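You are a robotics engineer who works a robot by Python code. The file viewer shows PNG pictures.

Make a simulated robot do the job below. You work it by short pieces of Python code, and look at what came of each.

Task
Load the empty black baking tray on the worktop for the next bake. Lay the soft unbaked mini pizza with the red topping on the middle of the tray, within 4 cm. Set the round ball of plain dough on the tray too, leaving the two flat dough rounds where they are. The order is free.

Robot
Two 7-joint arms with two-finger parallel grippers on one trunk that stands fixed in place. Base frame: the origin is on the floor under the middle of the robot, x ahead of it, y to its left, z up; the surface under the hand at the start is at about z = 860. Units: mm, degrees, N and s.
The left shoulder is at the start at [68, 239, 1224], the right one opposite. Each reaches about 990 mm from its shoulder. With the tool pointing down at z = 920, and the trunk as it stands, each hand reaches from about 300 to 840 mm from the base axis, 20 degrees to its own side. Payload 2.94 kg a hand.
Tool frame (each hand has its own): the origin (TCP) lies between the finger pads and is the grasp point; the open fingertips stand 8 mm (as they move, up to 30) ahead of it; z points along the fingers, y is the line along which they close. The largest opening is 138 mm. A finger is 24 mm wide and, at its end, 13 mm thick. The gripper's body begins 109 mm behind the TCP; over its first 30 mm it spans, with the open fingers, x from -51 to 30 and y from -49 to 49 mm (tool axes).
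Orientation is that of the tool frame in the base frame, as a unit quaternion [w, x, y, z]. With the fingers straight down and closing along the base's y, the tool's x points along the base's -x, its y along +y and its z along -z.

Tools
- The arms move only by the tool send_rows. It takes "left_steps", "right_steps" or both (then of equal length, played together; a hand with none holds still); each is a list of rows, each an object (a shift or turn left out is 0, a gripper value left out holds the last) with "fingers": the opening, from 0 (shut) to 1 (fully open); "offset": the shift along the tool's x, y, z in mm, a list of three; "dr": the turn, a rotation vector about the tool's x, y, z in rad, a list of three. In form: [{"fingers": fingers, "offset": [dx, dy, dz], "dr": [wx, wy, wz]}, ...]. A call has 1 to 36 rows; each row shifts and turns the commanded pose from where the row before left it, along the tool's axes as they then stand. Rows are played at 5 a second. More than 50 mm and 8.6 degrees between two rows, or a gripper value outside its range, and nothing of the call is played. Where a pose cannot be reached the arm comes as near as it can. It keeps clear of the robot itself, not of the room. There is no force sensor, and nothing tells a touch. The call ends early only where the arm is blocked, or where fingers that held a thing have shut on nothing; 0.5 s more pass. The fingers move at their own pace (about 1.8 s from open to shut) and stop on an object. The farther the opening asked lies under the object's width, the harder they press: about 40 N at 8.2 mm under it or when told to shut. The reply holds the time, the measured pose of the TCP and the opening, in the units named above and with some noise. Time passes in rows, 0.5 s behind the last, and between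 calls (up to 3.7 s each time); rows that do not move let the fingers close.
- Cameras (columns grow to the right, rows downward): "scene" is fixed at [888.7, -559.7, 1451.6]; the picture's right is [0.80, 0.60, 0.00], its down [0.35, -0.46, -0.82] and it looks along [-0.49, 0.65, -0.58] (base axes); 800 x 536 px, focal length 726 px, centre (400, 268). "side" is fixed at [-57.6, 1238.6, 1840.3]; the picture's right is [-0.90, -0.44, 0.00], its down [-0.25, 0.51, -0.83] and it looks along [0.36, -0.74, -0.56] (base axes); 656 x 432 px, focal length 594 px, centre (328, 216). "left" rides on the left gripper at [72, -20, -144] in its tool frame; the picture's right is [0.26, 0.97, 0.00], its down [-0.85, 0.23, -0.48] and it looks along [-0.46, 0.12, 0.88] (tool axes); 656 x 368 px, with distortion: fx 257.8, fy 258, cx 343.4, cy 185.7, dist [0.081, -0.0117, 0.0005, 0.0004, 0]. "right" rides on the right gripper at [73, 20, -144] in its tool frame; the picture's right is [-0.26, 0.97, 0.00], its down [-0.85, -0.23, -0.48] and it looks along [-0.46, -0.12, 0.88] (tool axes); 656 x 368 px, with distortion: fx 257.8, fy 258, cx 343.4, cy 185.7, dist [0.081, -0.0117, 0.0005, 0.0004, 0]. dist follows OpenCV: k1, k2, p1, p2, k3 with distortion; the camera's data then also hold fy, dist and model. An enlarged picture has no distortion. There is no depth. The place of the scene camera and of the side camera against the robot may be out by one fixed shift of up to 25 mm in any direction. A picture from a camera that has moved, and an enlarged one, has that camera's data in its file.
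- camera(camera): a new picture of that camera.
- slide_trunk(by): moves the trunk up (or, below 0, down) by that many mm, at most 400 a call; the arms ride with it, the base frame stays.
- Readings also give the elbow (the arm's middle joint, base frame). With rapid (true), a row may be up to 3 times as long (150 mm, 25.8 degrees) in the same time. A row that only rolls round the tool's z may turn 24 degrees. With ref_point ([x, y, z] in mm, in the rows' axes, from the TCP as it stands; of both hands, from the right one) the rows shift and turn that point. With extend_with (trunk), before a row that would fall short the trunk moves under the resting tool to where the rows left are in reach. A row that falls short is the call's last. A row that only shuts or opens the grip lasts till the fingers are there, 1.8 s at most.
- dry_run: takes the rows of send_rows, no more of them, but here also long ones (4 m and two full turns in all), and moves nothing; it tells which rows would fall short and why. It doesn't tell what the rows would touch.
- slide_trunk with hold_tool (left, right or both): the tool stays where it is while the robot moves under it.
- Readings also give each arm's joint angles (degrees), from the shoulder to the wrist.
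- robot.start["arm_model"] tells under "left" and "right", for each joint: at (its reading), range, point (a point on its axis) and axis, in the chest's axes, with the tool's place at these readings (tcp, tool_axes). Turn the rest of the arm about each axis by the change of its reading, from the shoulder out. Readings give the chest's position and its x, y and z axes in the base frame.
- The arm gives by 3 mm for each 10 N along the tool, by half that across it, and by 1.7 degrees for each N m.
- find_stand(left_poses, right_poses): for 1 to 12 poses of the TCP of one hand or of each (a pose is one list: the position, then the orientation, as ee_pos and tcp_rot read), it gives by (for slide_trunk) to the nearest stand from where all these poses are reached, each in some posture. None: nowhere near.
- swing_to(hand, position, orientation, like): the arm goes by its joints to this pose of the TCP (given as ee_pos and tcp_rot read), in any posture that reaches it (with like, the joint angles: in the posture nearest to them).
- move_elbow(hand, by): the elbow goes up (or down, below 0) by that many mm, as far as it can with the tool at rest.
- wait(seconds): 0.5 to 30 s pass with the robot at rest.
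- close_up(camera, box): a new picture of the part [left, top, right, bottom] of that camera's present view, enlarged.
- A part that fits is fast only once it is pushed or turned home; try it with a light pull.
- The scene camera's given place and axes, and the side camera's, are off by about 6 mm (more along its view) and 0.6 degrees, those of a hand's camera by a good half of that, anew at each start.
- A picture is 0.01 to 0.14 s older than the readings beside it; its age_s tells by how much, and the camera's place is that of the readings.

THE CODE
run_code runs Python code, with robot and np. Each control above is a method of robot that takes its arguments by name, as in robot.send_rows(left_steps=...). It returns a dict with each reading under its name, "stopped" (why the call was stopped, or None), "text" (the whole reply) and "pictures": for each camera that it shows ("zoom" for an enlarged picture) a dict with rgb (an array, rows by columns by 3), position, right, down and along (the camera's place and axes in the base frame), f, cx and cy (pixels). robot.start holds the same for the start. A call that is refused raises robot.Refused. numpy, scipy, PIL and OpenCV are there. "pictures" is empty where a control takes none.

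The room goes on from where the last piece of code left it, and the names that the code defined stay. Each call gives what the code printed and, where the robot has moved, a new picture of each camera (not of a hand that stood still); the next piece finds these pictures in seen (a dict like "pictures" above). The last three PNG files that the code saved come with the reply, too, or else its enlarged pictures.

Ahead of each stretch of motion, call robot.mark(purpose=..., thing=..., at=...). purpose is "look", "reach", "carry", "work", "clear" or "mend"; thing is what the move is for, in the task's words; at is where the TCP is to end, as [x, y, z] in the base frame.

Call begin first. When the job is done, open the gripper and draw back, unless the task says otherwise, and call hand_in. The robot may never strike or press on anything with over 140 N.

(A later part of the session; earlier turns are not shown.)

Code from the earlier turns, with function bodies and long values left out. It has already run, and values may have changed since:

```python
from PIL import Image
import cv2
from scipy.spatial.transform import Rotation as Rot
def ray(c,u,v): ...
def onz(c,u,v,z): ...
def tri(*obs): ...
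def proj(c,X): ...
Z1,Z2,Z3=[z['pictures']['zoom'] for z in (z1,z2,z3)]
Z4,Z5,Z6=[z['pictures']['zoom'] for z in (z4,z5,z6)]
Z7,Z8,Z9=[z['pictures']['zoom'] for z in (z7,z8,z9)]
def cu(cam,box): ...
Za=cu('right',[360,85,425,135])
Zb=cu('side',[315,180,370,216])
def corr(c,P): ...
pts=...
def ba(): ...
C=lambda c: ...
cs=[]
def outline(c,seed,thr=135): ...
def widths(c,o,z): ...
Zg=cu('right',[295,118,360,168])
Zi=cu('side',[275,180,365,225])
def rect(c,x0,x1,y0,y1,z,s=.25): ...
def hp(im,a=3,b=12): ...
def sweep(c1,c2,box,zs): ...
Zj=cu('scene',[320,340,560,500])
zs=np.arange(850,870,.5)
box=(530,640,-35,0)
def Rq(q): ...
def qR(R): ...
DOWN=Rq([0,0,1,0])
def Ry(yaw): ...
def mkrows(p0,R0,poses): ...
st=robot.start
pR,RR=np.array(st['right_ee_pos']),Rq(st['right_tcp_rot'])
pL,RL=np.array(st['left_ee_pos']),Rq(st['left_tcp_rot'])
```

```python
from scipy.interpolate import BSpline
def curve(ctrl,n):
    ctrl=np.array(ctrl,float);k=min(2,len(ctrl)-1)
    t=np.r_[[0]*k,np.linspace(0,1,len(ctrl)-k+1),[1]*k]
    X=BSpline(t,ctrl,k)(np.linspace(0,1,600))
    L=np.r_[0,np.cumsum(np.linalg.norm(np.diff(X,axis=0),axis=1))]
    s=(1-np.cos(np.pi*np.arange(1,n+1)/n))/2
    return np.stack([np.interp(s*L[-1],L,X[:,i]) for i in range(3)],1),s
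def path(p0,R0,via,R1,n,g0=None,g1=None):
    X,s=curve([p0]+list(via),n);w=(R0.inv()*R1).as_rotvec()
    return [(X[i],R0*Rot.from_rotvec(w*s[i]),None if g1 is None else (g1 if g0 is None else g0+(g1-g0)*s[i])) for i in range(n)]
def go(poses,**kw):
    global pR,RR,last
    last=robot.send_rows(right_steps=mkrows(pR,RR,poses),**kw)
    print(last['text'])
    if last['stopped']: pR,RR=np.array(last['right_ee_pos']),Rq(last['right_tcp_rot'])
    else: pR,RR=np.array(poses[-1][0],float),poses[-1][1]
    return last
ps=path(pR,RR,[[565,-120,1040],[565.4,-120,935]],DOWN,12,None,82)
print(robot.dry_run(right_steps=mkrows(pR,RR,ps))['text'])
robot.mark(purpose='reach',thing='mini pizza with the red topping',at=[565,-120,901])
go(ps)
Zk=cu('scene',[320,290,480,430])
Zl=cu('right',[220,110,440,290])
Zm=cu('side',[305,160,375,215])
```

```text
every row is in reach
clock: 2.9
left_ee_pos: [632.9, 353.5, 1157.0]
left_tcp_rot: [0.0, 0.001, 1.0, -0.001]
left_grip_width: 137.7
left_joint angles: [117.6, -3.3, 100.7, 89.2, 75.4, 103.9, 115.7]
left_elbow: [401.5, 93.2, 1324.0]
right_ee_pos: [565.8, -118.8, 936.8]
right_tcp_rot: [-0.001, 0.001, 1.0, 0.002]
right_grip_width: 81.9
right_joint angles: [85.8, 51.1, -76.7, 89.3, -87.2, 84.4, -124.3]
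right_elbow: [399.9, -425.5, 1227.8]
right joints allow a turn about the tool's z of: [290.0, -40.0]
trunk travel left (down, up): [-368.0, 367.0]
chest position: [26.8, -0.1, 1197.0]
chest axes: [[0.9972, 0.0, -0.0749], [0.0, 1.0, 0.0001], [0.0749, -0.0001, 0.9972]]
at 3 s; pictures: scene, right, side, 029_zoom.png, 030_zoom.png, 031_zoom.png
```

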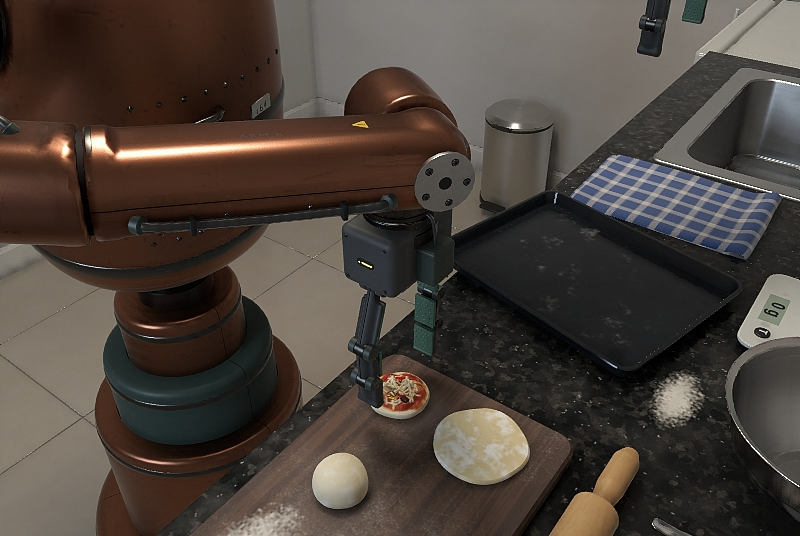

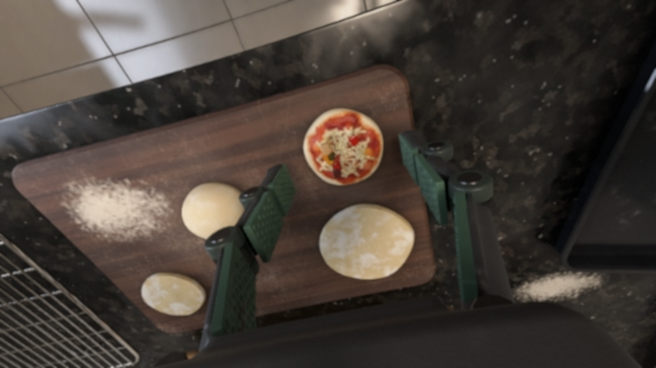

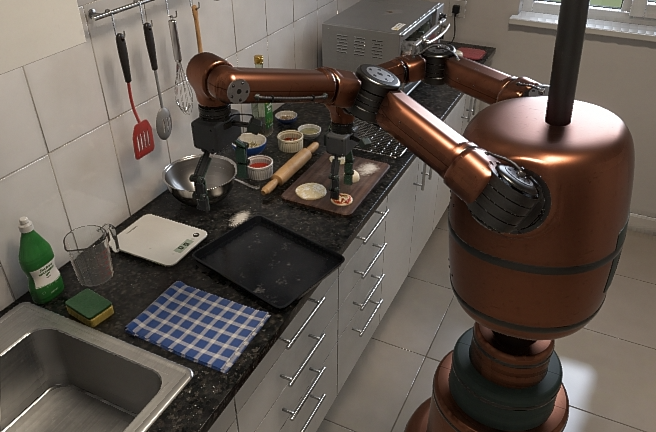

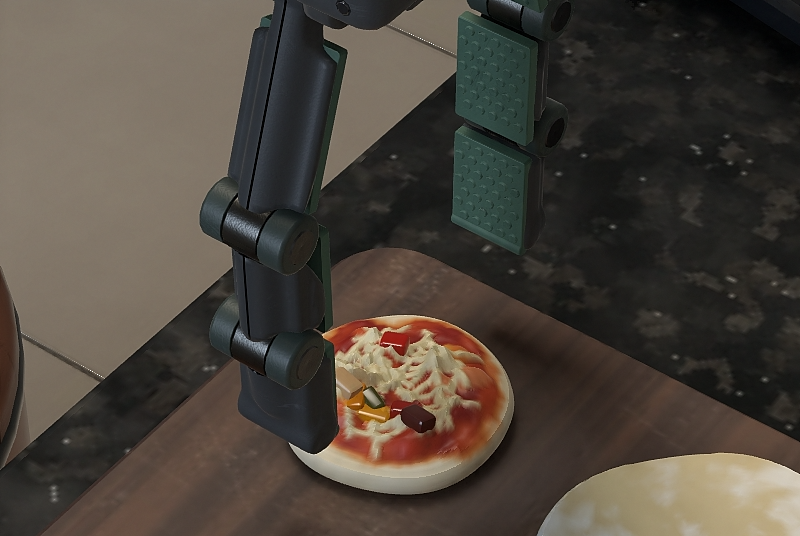

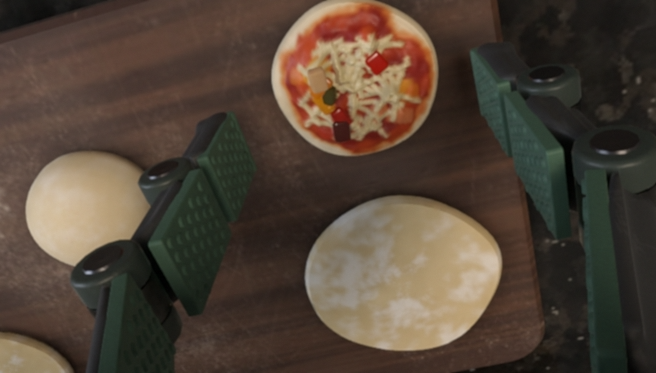

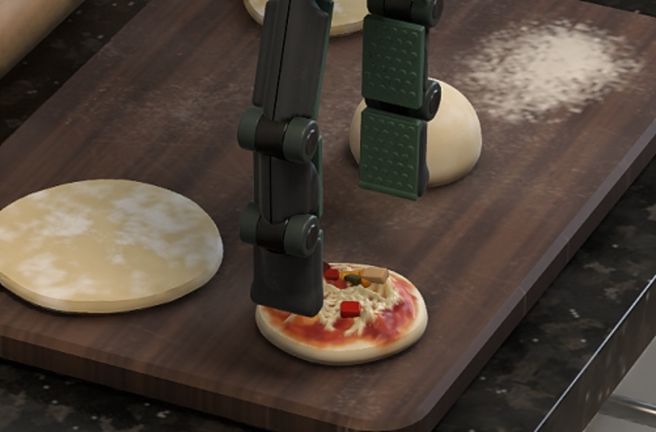

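```python
def ony(c,u,v,y):
    p,d=ray(c,u,v); return p+d*(y-p[1])/d[1]
print({a:b for a,b in Zl.items() if a!='rgb'})
print('+y tip -x',tri((C(Zk),451,221),(C(Zl),472,52)),ony(C(Zk),451,221,-78.5),ony(C(Zl),472,52,-78.5))
print('+y tip +x',tri((C(Zk),521,254),(C(Zl),479,112)),ony(C(Zk),521,254,-78.5),ony(C(Zl),479,112,-78.5))
print('-y tip -x',tri((C(Zm),416,199),(C(Zl),233,112)),ony(C(Zm),416,199,-160.5),ony(C(Zl),233,112,-160.5))
print('-y tip +x',tri((C(Zm),360,188),(C(Zl),256,168)),ony(C(Zm),360,188,-160.5),ony(C(Zl),256,168,-160.5))
print(tri((C(Za),365,143),(C(Zl),376,62)),tri((C(Z1),335,191),(C(Zl),376,62)))
print(tri((C(Za),296,267),(C(Zl),341,131)),tri((C(Z1),372,302),(C(Zl),341,131)))
Zn=cu('right',[280,95,410,200])
o=outline(Zn,(320,180),150)
Xp=widths(C(Zn),o,878)
print(sweep(C(Zj),C(Zn),(535,600,-175,-158),np.arange(865,880,.5)))
```

```text
{'position': array([ 493.4, -100.5, 1079.5]), 'right': array([0.26, 0.96, 0.  ]), 'down': array([ 0.85, -0.23,  0.47]), 'along': array([ 0.46, -0.12, -0.88]), 'f': 540.5, 'cx': 355.0, 'cy': 157.4, 'age_s': 0.051, 'name': 'right'}
+y tip -x (array([554.4, -78.7, 909.5]), [0.2, 0.2]) [554.04 -78.5  909.08] [554.58 -78.5  909.31]
+y tip +x (array([577.2, -78.7, 908.5]), [1.1, 1.1]) [578.29 -78.5  909.7 ] [580.47 -78.5  900.12]
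-y tip -x (array([ 553.8, -160.5,  908.9]), [0.2, 0.2]) [ 553.5 -160.5  908.9] [ 554.02 -160.5   908.88]
-y tip +x (array([ 577.4, -161.2,  907.1]), [0.1, 0.1]) [ 577.   -160.5   907.52] [ 576.63 -160.5   909.07]
(array([ 556.3, -109.8,  890.7]), [0.5, 0.5]) (array([ 556.7, -109.8,  888.7]), [0.4, 0.4])
(array([ 579.9, -129.7,  889.6]), [0.5, 0.5]) (array([ 579.8, -129.5,  889.5]), [0.6, 0.6])
0 63.6 ends [ 596.1 -131.4] [ 532.9 -121.3]
15 59.7 ends [ 596.1 -130.9] [ 533.7 -127. ]
30 62.1 ends [586.4 -96.8] [ 537.1 -134.9]
45 63.7 ends [585.8 -96.2] [ 544. -144.]
60 64.0 ends [582.6 -94.2] [ 550.7 -149.2]
75 63.9 ends [570.6 -89.6] [ 556.1 -151.5]
90 64.5 ends [563.  -88.3] [ 563.6 -152.5]
105 64.3 ends [557.4 -89.1] [ 572.8 -151.2]
120 64.3 ends [551.4 -91.6] [ 583.8 -146.8]
135 64.5 ends [544.5 -96.8] [ 589.9 -142.1]
150 64.6 ends [ 537.4 -106.4] [ 593.7 -137.2]
165 64.6 ends [ 533.9 -114.7] [ 595.6 -133. ]
centre 559.9731500259819 -121.99220225425152
(np.float64(873.0), np.float64(0.81))
at 3 s; pictures: 033_zoom.png
```

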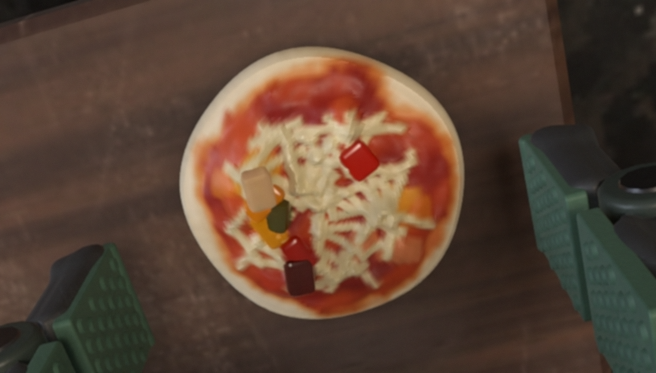

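```python
ps=path(pR,RR,[[565,-120.3,903.2]],DOWN,5)
p=ps[-1][0]
ps+=[(p,DOWN,g) for g in (74,68,64,60)]
robot.mark(purpose='reach',thing='mini pizza with the red topping',at=[565,-120,903])
go(ps)
Zk=cu('scene',[335,345,469,435])
Zl=cu('right',[260,110,430,230])
Zm=cu('side',[305,165,375,220])
print(Zl['position'])
```

```text
clock: 6.1
left_ee_pos: [632.8, 353.6, 1157.0]
left_tcp_rot: [0.0, 0.001, 1.0, -0.001]
left_grip_width: 137.7
left_joint angles: [117.6, -3.3, 100.7, 89.2, 75.4, 103.9, 115.7]
left_elbow: [401.5, 93.2, 1324.0]
right_ee_pos: [564.7, -120.3, 904.3]
right_tcp_rot: [0.0, 0.001, 1.0, 0.001]
right_grip_width: 59.1
right_joint angles: [83.5, 50.2, -77.7, 89.0, -89.4, 82.1, -124.2]
right_elbow: [402.5, -422.5, 1211.1]
right joints allow a turn about the tool's z of: [290.0, -40.0]
trunk travel left (down, up): [-368.0, 367.0]
chest position: [26.7, -0.1, 1197.0]
chest axes: [[0.9972, 0.0, -0.0748], [0.0, 1.0, 0.0001], [0.0748, -0.0001, 0.9972]]
[ 493.   -99.6 1048.9]
at 6 s; pictures: scene, right, side, 035_zoom.png, 036_zoom.png, 037_zoom.png
```

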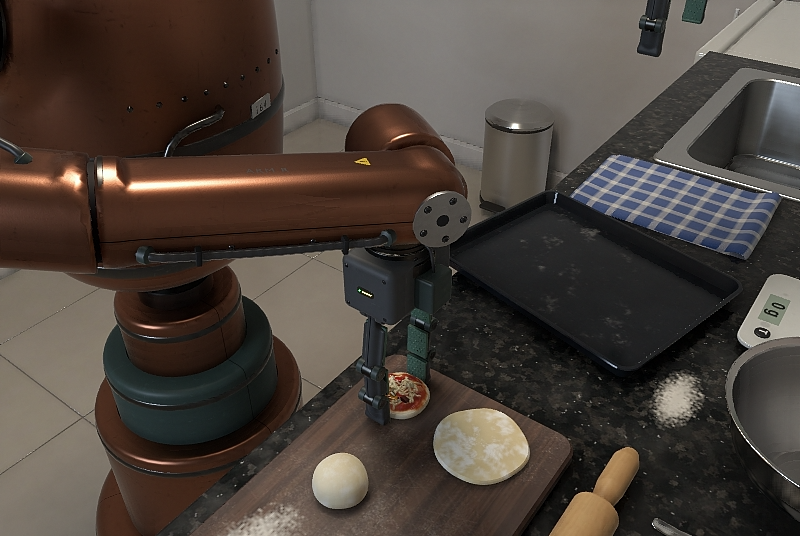

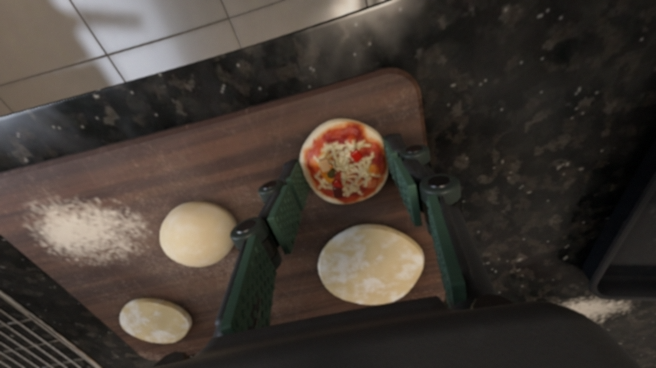

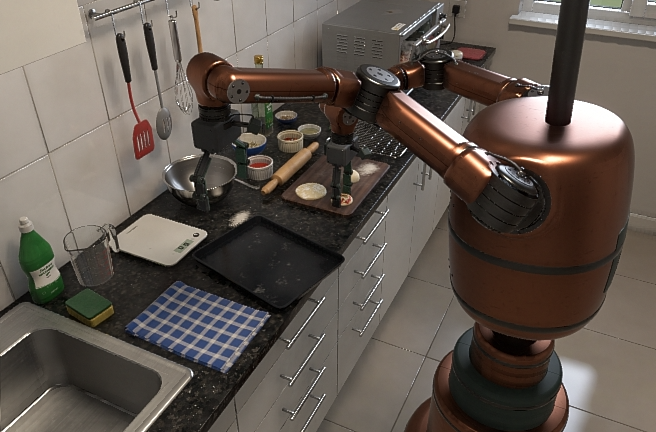

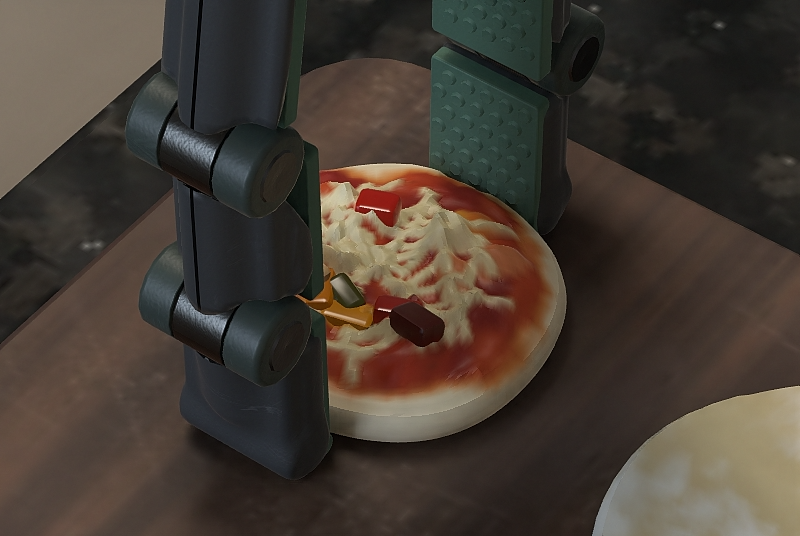

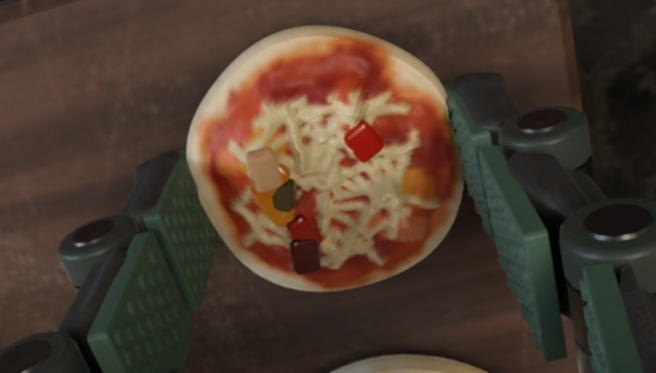

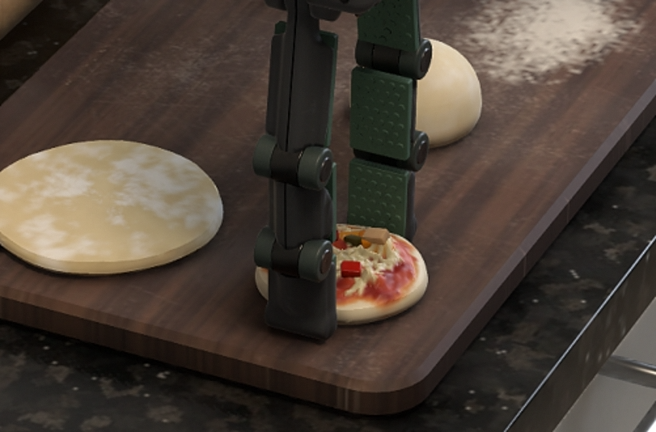

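```python
Zl0=Zl
robot.mark(purpose='carry',thing='mini pizza with the red topping',at=[621,213,891])
go(path(pR,RR,[[565,-120.3,918],[566,-114,930]],DOWN,5))
Zk=cu('scene',[335,325,469,425])
Zl=cu('right',[260,110,430,230])
Zm=cu('side',[305,165,375,220])
```

```text
clock: 7.5
left_ee_pos: [632.9, 353.6, 1157.0]
left_tcp_rot: [0.0, 0.001, 1.0, -0.001]
left_grip_width: 137.7
left_joint angles: [117.6, -3.3, 100.7, 89.2, 75.4, 103.9, 115.7]
left_elbow: [401.5, 93.2, 1324.0]
right_ee_pos: [566.6, -113.0, 931.3]
right_tcp_rot: [-0.001, 0.001, 1.0, 0.001]
right_grip_width: 59.1
right_joint angles: [85.5, 50.1, -76.7, 88.9, -87.7, 84.3, -123.9]
right_elbow: [401.6, -419.4, 1219.9]
right joints allow a turn about the tool's z of: [290.0, -40.0]
trunk travel left (down, up): [-368.0, 367.0]
chest position: [26.8, 0.0, 1197.0]
chest axes: [[0.9972, 0.0, -0.0749], [0.0, 1.0, 0.0], [0.0749, 0.0, 0.9972]]
at 7 s; pictures: scene, right, side, 040_zoom.png, 041_zoom.png, 042_zoom.png
```

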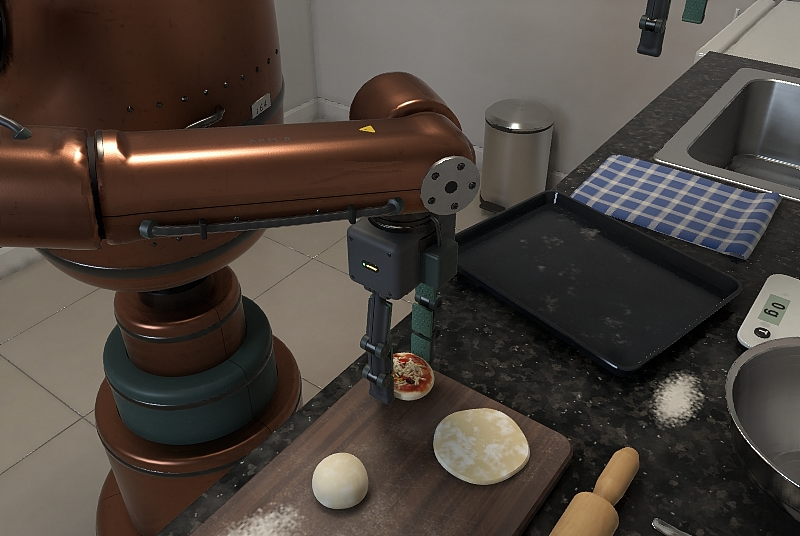

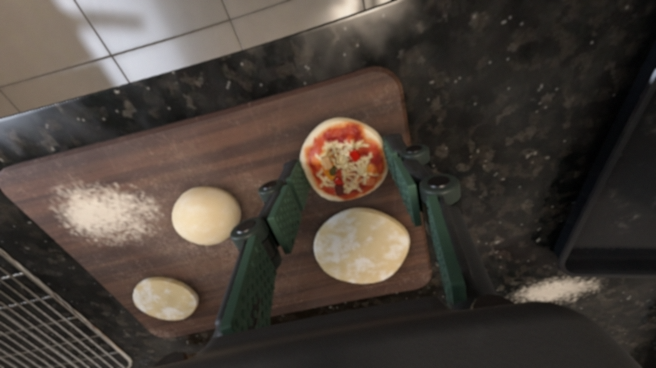

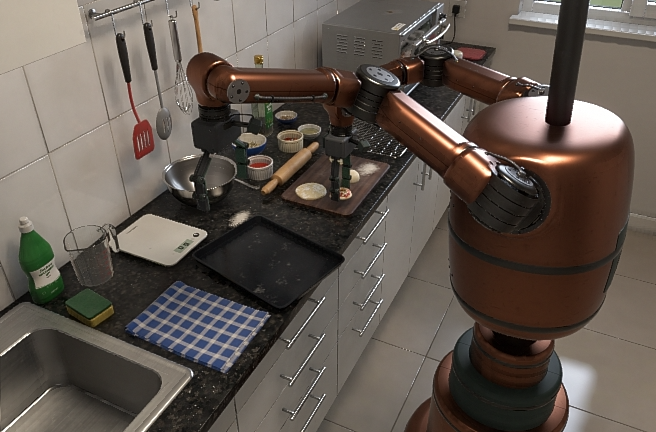

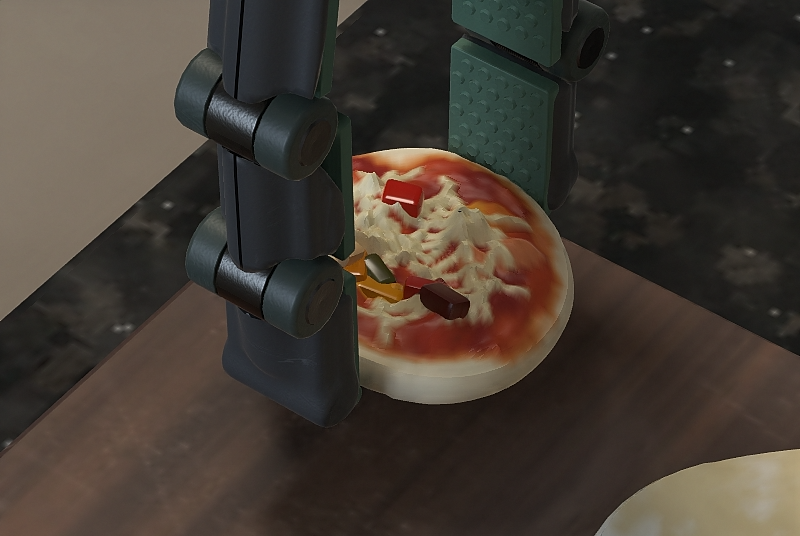

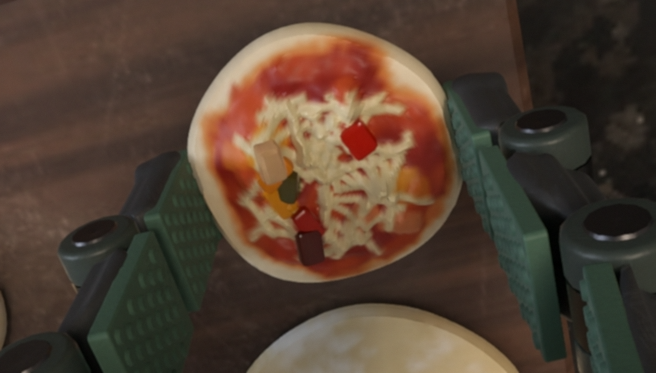

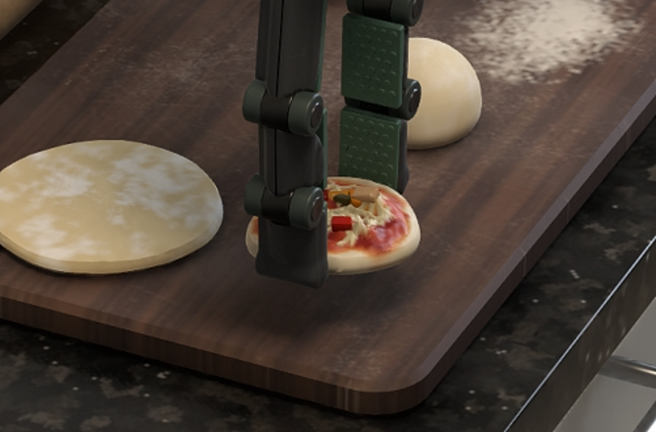

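```python
print(Zl['position'])
print('red',tri((C(Zk),403,191),(C(Zl),359,138),(C(Zm),342,219)))
print('dark',tri((C(Zk),445,294),(C(Zl),311,247)))
print('pad top +x',ony(C(Zk),552,88,-84.3))
ps=path(pR,RR,[[575,-70,940],[617,190,935],[621,213,915],[621,213,892]],DOWN,15)
ls=path(pL,RL,[pL+[-30,130,30]],RL,9);ls+=[ls[-1]]*(len(ps)-len(ls))
print(np.array([p[0] for p in ps]))
print(robot.dry_run(right_steps=mkrows(pR,RR,ps),left_steps=mkrows(pL,RL,ls))['text'])
for d in ([0,80,0],[0,100,30],[0,60,60]):
    l2=path(pL,RL,[pL+d],RL,9);l2+=[l2[-1]]*(len(ps)-len(l2))
    print(d,robot.dry_run(right_steps=mkrows(pR,RR,ps),left_steps=mkrows(pL,RL,l2))['text'])
for e in (8,16,25):
    p2=ps+[(np.array([621+e,213+e,892]),DOWN,None)]
    print(e,robot.dry_run(right_steps=mkrows(pR,RR,p2),left_steps=mkrows(pL,RL,ls+[ls[-1]]))['text'])
zs=np.arange(852,870,.5)
print(sweep(C(Z5),C(Z6),(560,690,150,260),zs),sweep(C(Z5),C(Z7),(560,690,150,260),zs))
```

```text
[ 493.6  -93.  1076. ]
red (array([ 558.2, -103.8,  911.9]), [0.5, 0.7, 0.7])
dark (array([ 581.4, -121. ,  910.3]), [0.3, 0.3])
pad top +x [580.08 -84.3  936.16]
[[ 566.76 -110.25  930.8 ]
 [ 568.93  -99.06  932.69]
 [ 572.31  -80.8   934.79]
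 [ 576.66  -56.22  936.51]
 [ 581.77  -26.42  937.59]
 [ 587.39    7.27  938.  ]
 [ 593.3    43.36  937.77]
 [ 599.27   80.26  937.05]
 [ 605.11  116.35  935.83]
 [ 610.57  150.02  933.95]
 [ 615.4   179.72  930.97]
 [ 619.25  202.92  923.67]
 [ 620.72  211.4   907.34]
 [ 620.98  212.91  895.91]
 [ 621.    213.    892.  ]]
every row is in reach
[0, 80, 0] every row is in reach
[0, 100, 30] every row is in reach
[0, 60, 60] every row is in reach
8 right hand would fall short: row 16 (row 16: joint 4 at its end (1 is at the shoulder); short by 5.0 mm and 0.0 degrees; another posture of the arm reaches the last pose; with extend_with the robot looks for a place from which the rows are in reach)
16 right hand would fall short: row 16 (row 16: joint 4 at its end (1 is at the shoulder); short by 17.0 mm and 0.0 degrees; the last pose is in reach with the trunk moved by -100.0 mm; with extend_with the robot looks for a place from which the rows are in reach)
25 right hand would fall short: row 16 (row 16: joint 4 at its end (1 is at the shoulder); short by 30.0 mm and 0.0 degrees; no clear posture reaches the last pose from here; it does with the tool turned by [30.0, 0.0, 0.0] degrees about the base axes; with extend_with the robot looks for a place from which the rows are in reach)
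(np.float64(860.5), np.float64(0.9)) (np.float64(861.0), np.float64(0.96))
at 7 s; pictures: scene, side
```

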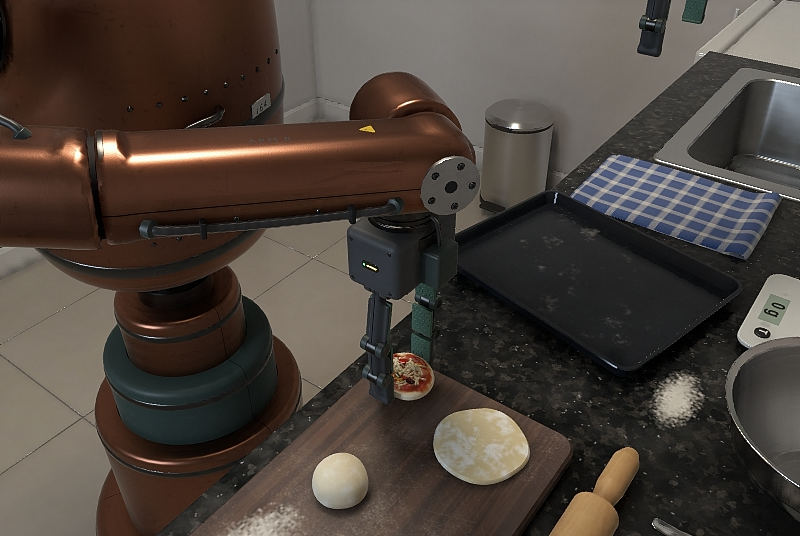

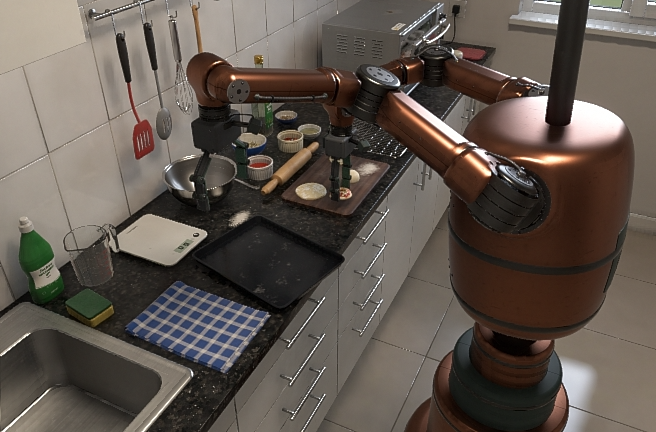

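```python
ps=path(pR,RR,[[574,-70,934],[610,185,930],[614,208,913],[614,208,891.5]],DOWN,15)
ls=path(pL,RL,[pL+[0,100,30]],RL,9);ls+=[ls[-1]]*(len(ps)-len(ls))
print(robot.dry_run(right_steps=mkrows(pR,RR,ps),left_steps=mkrows(pL,RL,ls))['text'])
robot.mark(purpose='carry',thing='mini pizza with the red topping',at=[614,208,891.5])
go(ps,left_steps=mkrows(pL,RL,ls));pL=ls[-1][0]
Zk=cu('scene',[510,215,644,315])
Zl=cu('right',[260,110,430,230])
Zm=cu('side',[235,230,310,285])
```

```text
every row is in reach
clock: 10.9
left_ee_pos: [631.2, 452.4, 1187.6]
left_tcp_rot: [0.0, 0.001, 1.0, -0.001]
left_grip_width: 137.7
left_joint angles: [117.9, 11.1, 101.4, 78.3, 71.5, 102.7, 112.6]
left_elbow: [414.3, 178.9, 1356.2]
right_ee_pos: [614.6, 208.7, 893.6]
right_tcp_rot: [0.0, 0.001, 1.0, 0.002]
right_grip_width: 59.1
right_joint angles: [96.7, -5.4, -77.9, 22.3, -87.3, 84.0, -134.1]
right_elbow: [402.2, -63.2, 1184.4]
left joints allow a turn about the tool's z of: [300.0, -60.0]
right joints allow a turn about the tool's z of: [300.0, -30.0]
trunk travel left (down, up): [-368.0, 367.0]
chest position: [26.7, 0.4, 1197.5]
chest axes: [[0.9972, 0.0, -0.0746], [0.0, 1.0, -0.0003], [0.0746, 0.0003, 0.9972]]
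at 11 s; pictures: scene, right, left, side, 054_zoom.png, 055_zoom.png, 056_zoom.png
```

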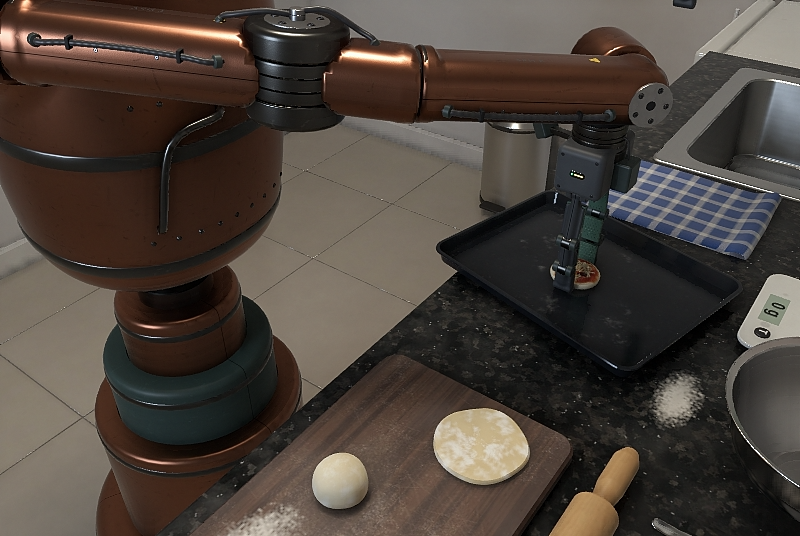

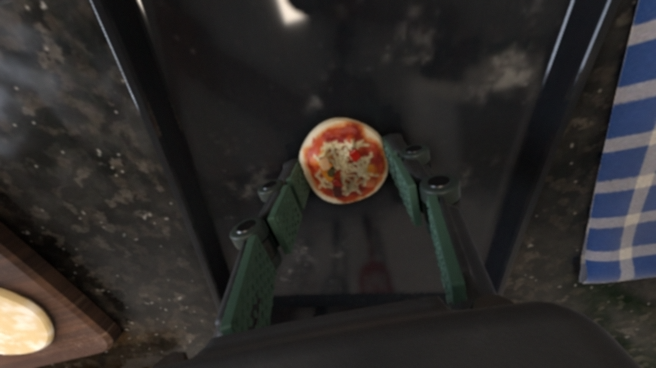

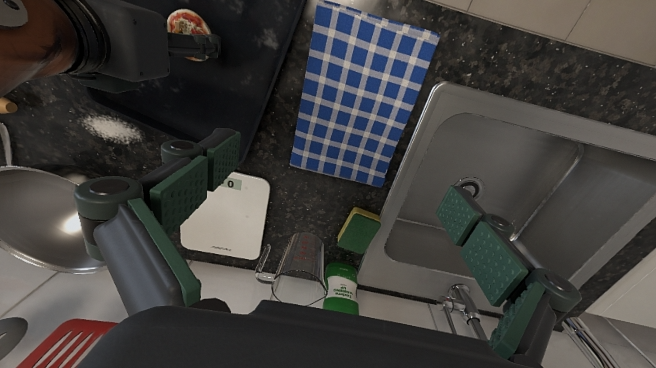

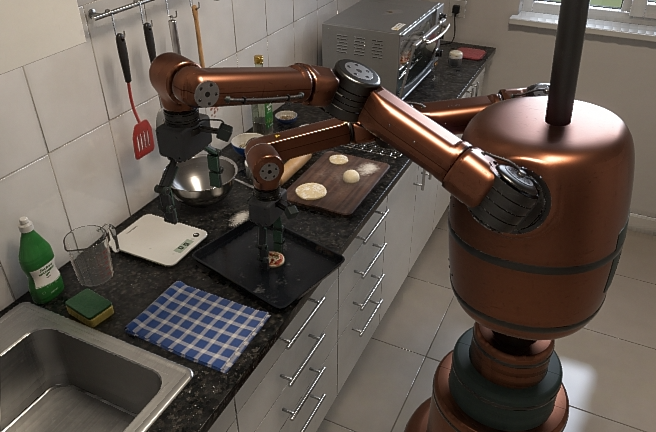

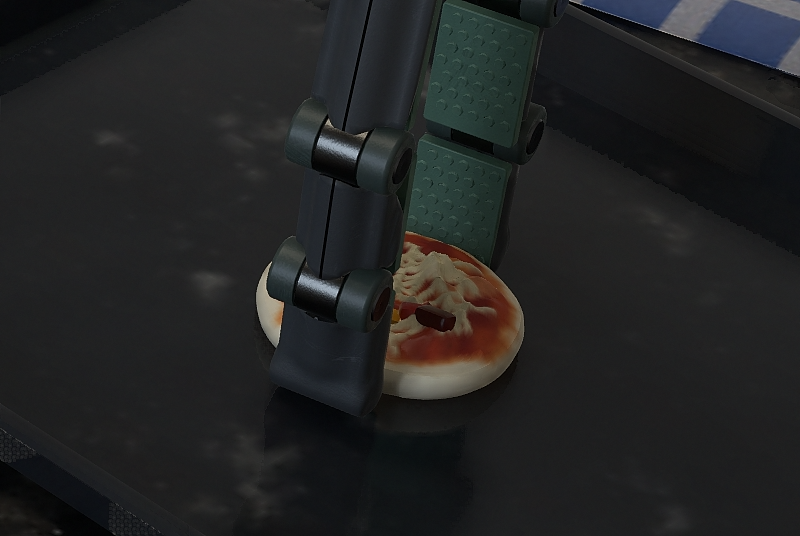

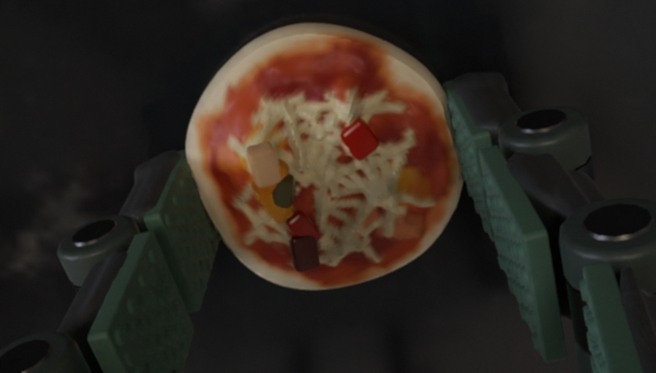

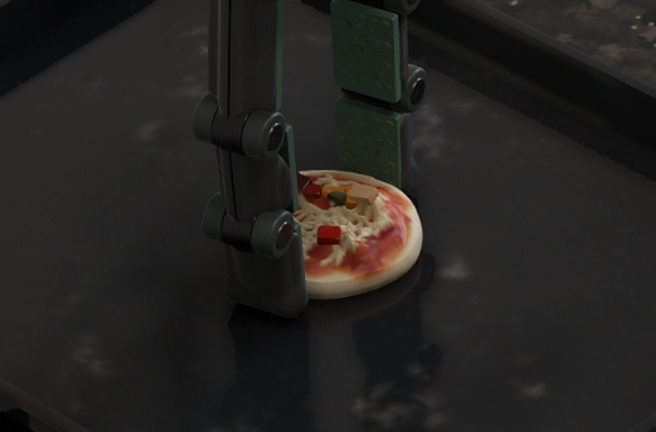

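```python
print('ball top ray',ony(C(Z3),409,152,-245),'edge',onz(C(Z5),45,288,857),onz(C(Z5),340,28,857))
p0=pR.copy()
ps=[(p0,DOWN,68),(p0,DOWN,80)]+path(pR,RR,[[614,208,935],[611,170,960],[592,-200,968],[590.6,-244.6,962],[590.6,-244.6,942]],DOWN,19)
print(np.array([p[0] for p in ps]))
t=robot.dry_run(right_steps=mkrows(pR,RR,ps))['text'];print(t)
if 'every row' in t:
    robot.mark(purpose='clear',thing='mini pizza with the red topping',at=[614,208,891.5])
    go(ps[:2])
    robot.mark(purpose='reach',thing='round ball of plain dough',at=[590.6,-244.6,904])
    go(ps[2:])
    Zk=cu('scene',[260,390,440,525])
    Zl=cu('right',[260,90,430,210])
    Zm=cu('side',[315,140,390,195])
```

```text
ball top ray [ 591.83 -245.    909.26] edge [479.84  82.81 857.  ] [477.78 455.18 857.  ]
[[ 614.    208.    891.5 ]
 [ 614.    208.    891.5 ]
 [ 614.    207.97  894.98]
 [ 613.96  207.46  905.31]
 [ 613.75  204.79  922.01]
 [ 612.96  194.77  942.51]
 [ 611.25  169.06  953.23]
 [ 609.41  136.1   957.23]
 [ 607.43   99.18  959.88]
 [ 605.35   59.41  961.79]
 [ 603.19   17.91  963.18]
 [ 601.03  -24.17  964.2 ]
 [ 598.91  -65.69  965.02]
 [ 596.89 -105.5   965.69]
 [ 595.03 -142.52  966.13]
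 [ 593.4  -175.74  966.28]
 [ 592.05 -204.26  965.99]
 [ 591.15 -227.17  964.08]
 [ 590.71 -241.1   955.17]
 [ 590.61 -244.42  945.47]
 [ 590.6  -244.6   942.  ]]
every row is in reach
clock: 11.8
left_ee_pos: [631.2, 452.4, 1187.6]
left_tcp_rot: [0.0, 0.001, 1.0, -0.001]
left_grip_width: 137.7
left_joint angles: [117.9, 11.1, 101.4, 78.3, 71.5, 102.8, 112.6]
left_elbow: [414.3, 178.9, 1356.2]
right_ee_pos: [614.7, 208.7, 893.5]
right_tcp_rot: [0.0, 0.001, 1.0, 0.002]
right_grip_width: 80.1
right_joint angles: [96.8, -5.5, -77.9, 22.1, -87.3, 84.1, -134.1]
right_elbow: [402.2, -63.2, 1184.4]
right joints allow a turn about the tool's z of: [300.0, -30.0]
trunk travel left (down, up): [-368.0, 367.0]
chest position: [26.7, 0.4, 1197.5]
chest axes: [[0.9972, 0.0, -0.0746], [0.0, 1.0, -0.0003], [0.0746, 0.0003, 0.9972]]
clock: 16.1
left_ee_pos: [630.9, 452.5, 1187.5]
left_tcp_rot: [0.0, 0.001, 1.0, -0.001]
left_grip_width: 137.7
left_joint angles: [117.9, 11.1, 101.4, 78.4, 71.5, 102.7, 112.5]
left_elbow: [414.3, 178.9, 1356.2]
right_ee_pos: [588.8, -244.9, 942.9]
right_tcp_rot: [0.0, 0.001, 1.0, 0.002]
right_grip_width: 80.1
right_joint angles: [80.5, 63.6, -73.6, 87.1, -86.4, 84.9, -139.7]
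right_elbow: [349.9, -494.8, 1232.5]
right joints allow a turn about the tool's z of: [310.0, -30.0]
trunk travel left (down, up): [-368.0, 367.0]
chest position: [26.7, -0.1, 1197.5]
chest axes: [[0.9972, 0.0, -0.0746], [0.0, 1.0, 0.0], [0.0746, 0.0, 0.9972]]
at 16 s; pictures: scene, right, side, 061_zoom.png, 062_zoom.png, 063_zoom.png
```

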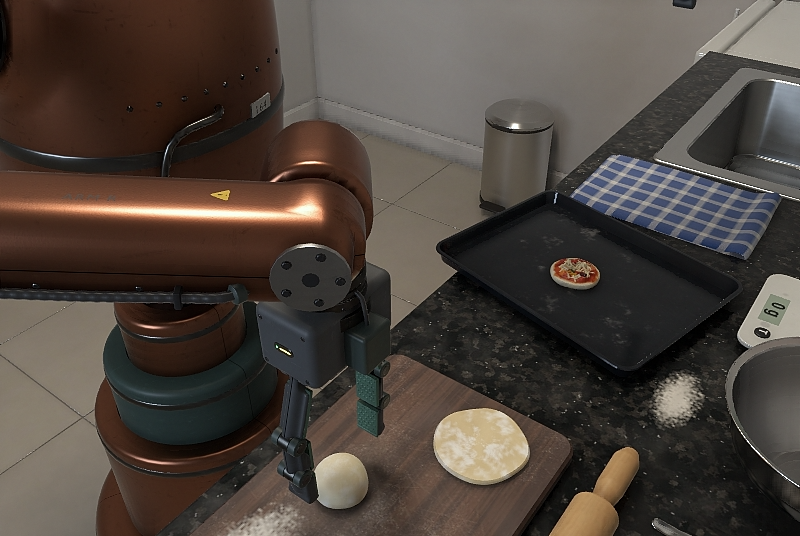

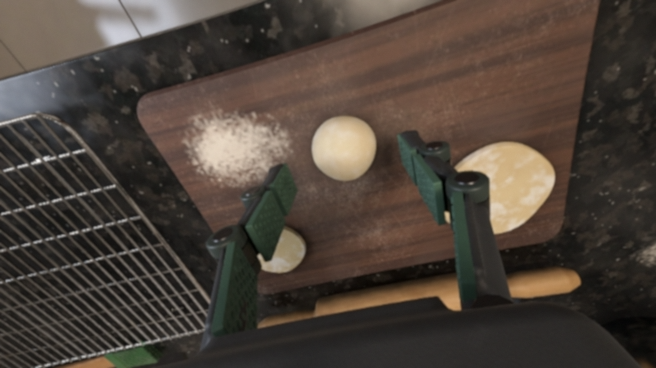

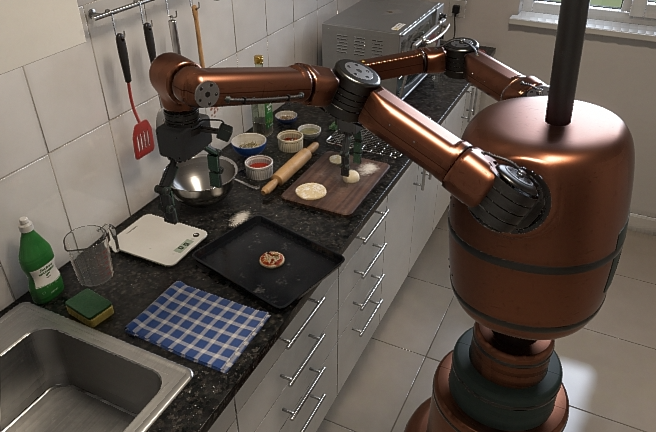

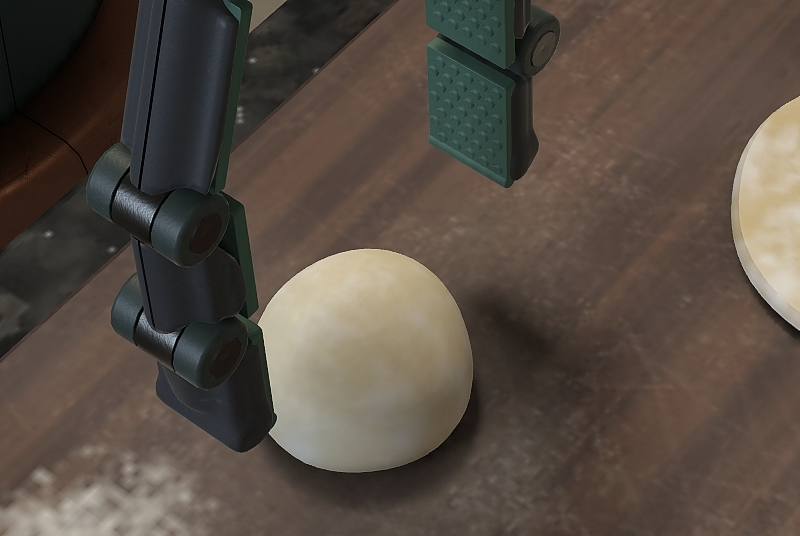

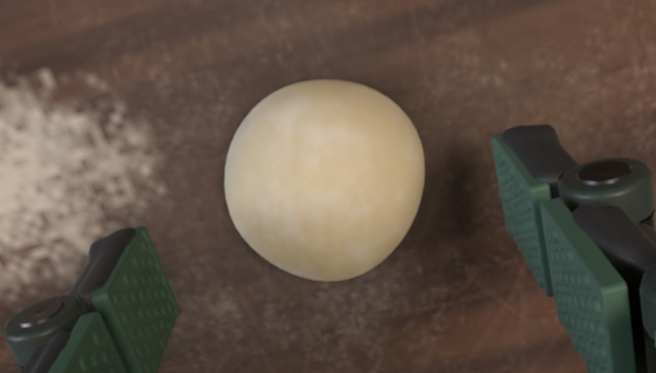

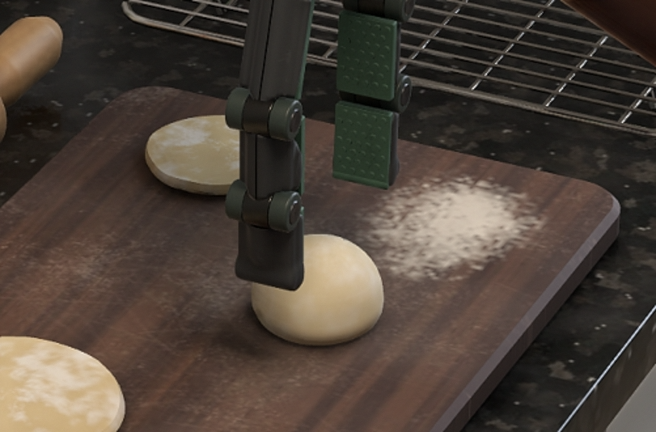

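```python
print(onz(C(Zl),324,180,884))
ps=path(pR,RR,[[591,-244.6,904.5]],DOWN,5,80,68)
p=ps[-1][0]
ps+=[(p,DOWN,g) for g in (58,52,48)]
robot.mark(purpose='reach',thing='round ball of plain dough',at=[591,-244.6,904.5])
go(ps)
Zk=cu('scene',[260,400,440,535])
Zl=cu('right',[260,110,430,230])
Zm=cu('side',[315,140,390,195])
```

```text
[ 590.22 -243.99  884.  ]
clock: 18.8
left_ee_pos: [630.8, 452.7, 1187.5]
left_tcp_rot: [0.0, 0.001, 1.0, -0.001]
left_grip_width: 137.7
left_joint angles: [117.8, 11.1, 101.4, 78.4, 71.6, 102.7, 112.5]
left_elbow: [414.3, 178.9, 1356.2]
right_ee_pos: [591.7, -245.0, 904.6]
right_tcp_rot: [0.0, 0.001, 1.0, 0.001]
right_grip_width: 47.7
right_joint angles: [78.6, 62.4, -75.9, 86.5, -87.9, 81.2, -139.6]
right_elbow: [350.5, -491.7, 1215.1]
right joints allow a turn about the tool's z of: [310.0, -30.0]
trunk travel left (down, up): [-368.0, 367.0]
chest position: [27.8, 0.1, 1196.8]
chest axes: [[0.9972, 0.0001, -0.0744], [-0.0001, 1.0, 0.0], [0.0744, 0.0, 0.9972]]
at 19 s; pictures: scene, right, side, 066_zoom.png, 067_zoom.png, 068_zoom.png
```

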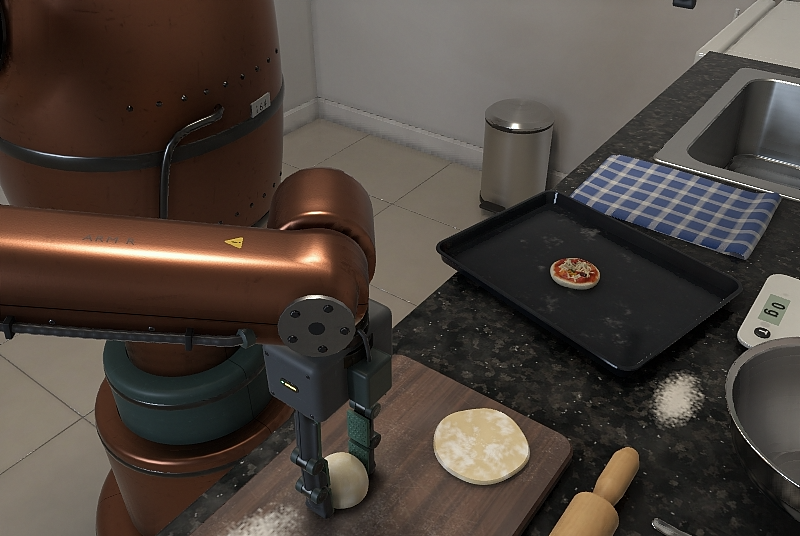

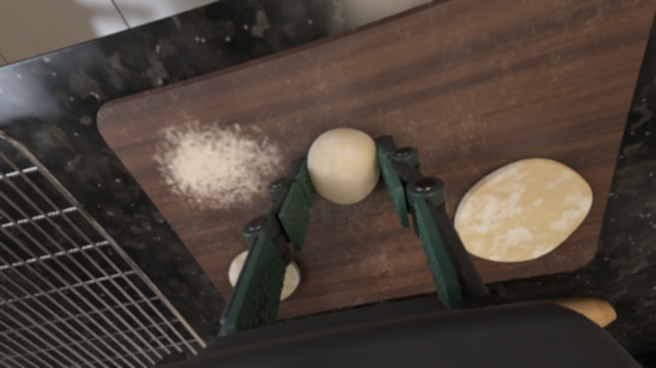

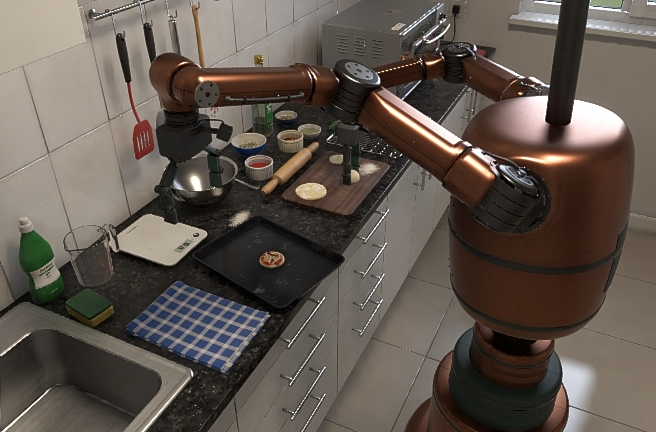

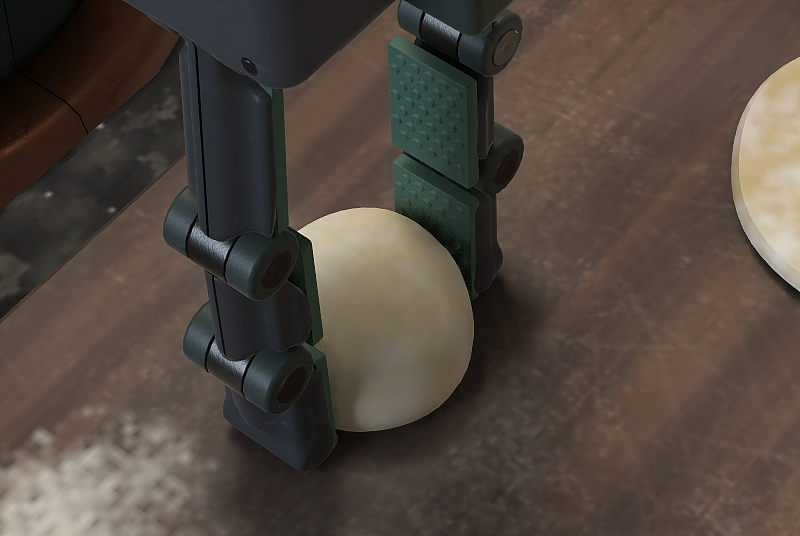

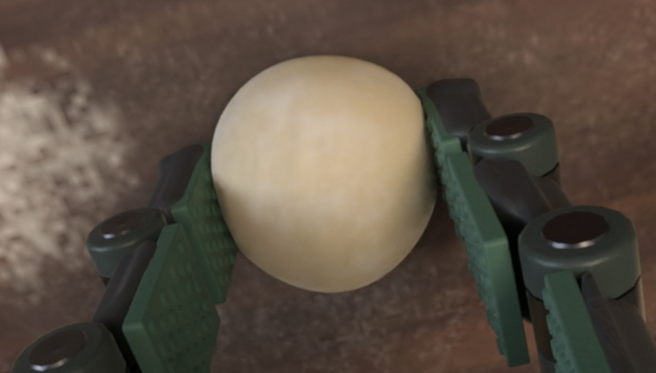

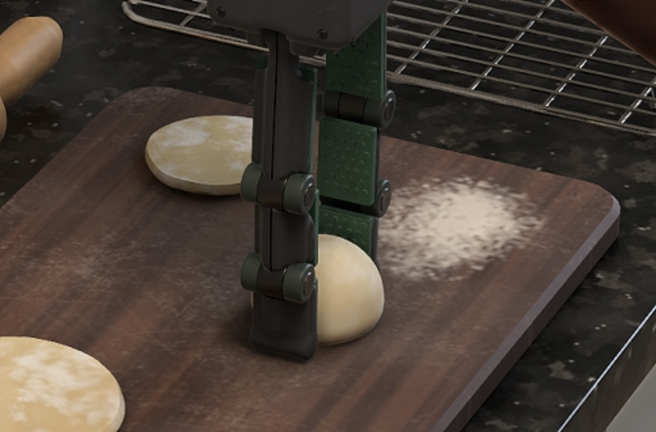

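```python
robot.mark(purpose='carry',thing='round ball of plain dough',at=[527,224,891.5])
go(path(pR,RR,[[591,-244.6,919],[590,-238,931]],DOWN,4))
Zk=cu('scene',[260,390,440,525])
Zl=cu('right',[260,110,430,230])
Zm=cu('side',[315,140,390,195])
ps=path(pR,RR,[[584,-195,938],[530,200,932],[527,224,914],[527,224,891.3]],DOWN,19)
print(robot.dry_run(right_steps=mkrows(pR,RR,ps))['text'])
```

```text
clock: 20.0
left_ee_pos: [630.9, 452.6, 1187.5]
left_tcp_rot: [0.0, 0.001, 1.0, -0.001]
left_grip_width: 137.7
left_joint angles: [117.9, 11.1, 101.4, 78.4, 71.6, 102.7, 112.5]
left_elbow: [414.3, 178.9, 1356.2]
right_ee_pos: [588.8, -239.3, 933.2]
right_tcp_rot: [-0.001, 0.001, 1.0, 0.001]
right_grip_width: 47.7
right_joint angles: [80.6, 62.7, -74.9, 87.1, -86.7, 83.7, -138.9]
right_elbow: [352.7, -489.5, 1228.9]
right joints allow a turn about the tool's z of: [310.0, -30.0]
trunk travel left (down, up): [-368.0, 367.0]
chest position: [27.8, 0.1, 1196.8]
chest axes: [[0.9972, 0.0, -0.0744], [0.0, 1.0, 0.0], [0.0744, 0.0, 0.9972]]
every row is in reach
at 20 s; pictures: scene, right, side, 071_zoom.png, 072_zoom.png, 073_zoom.png
```

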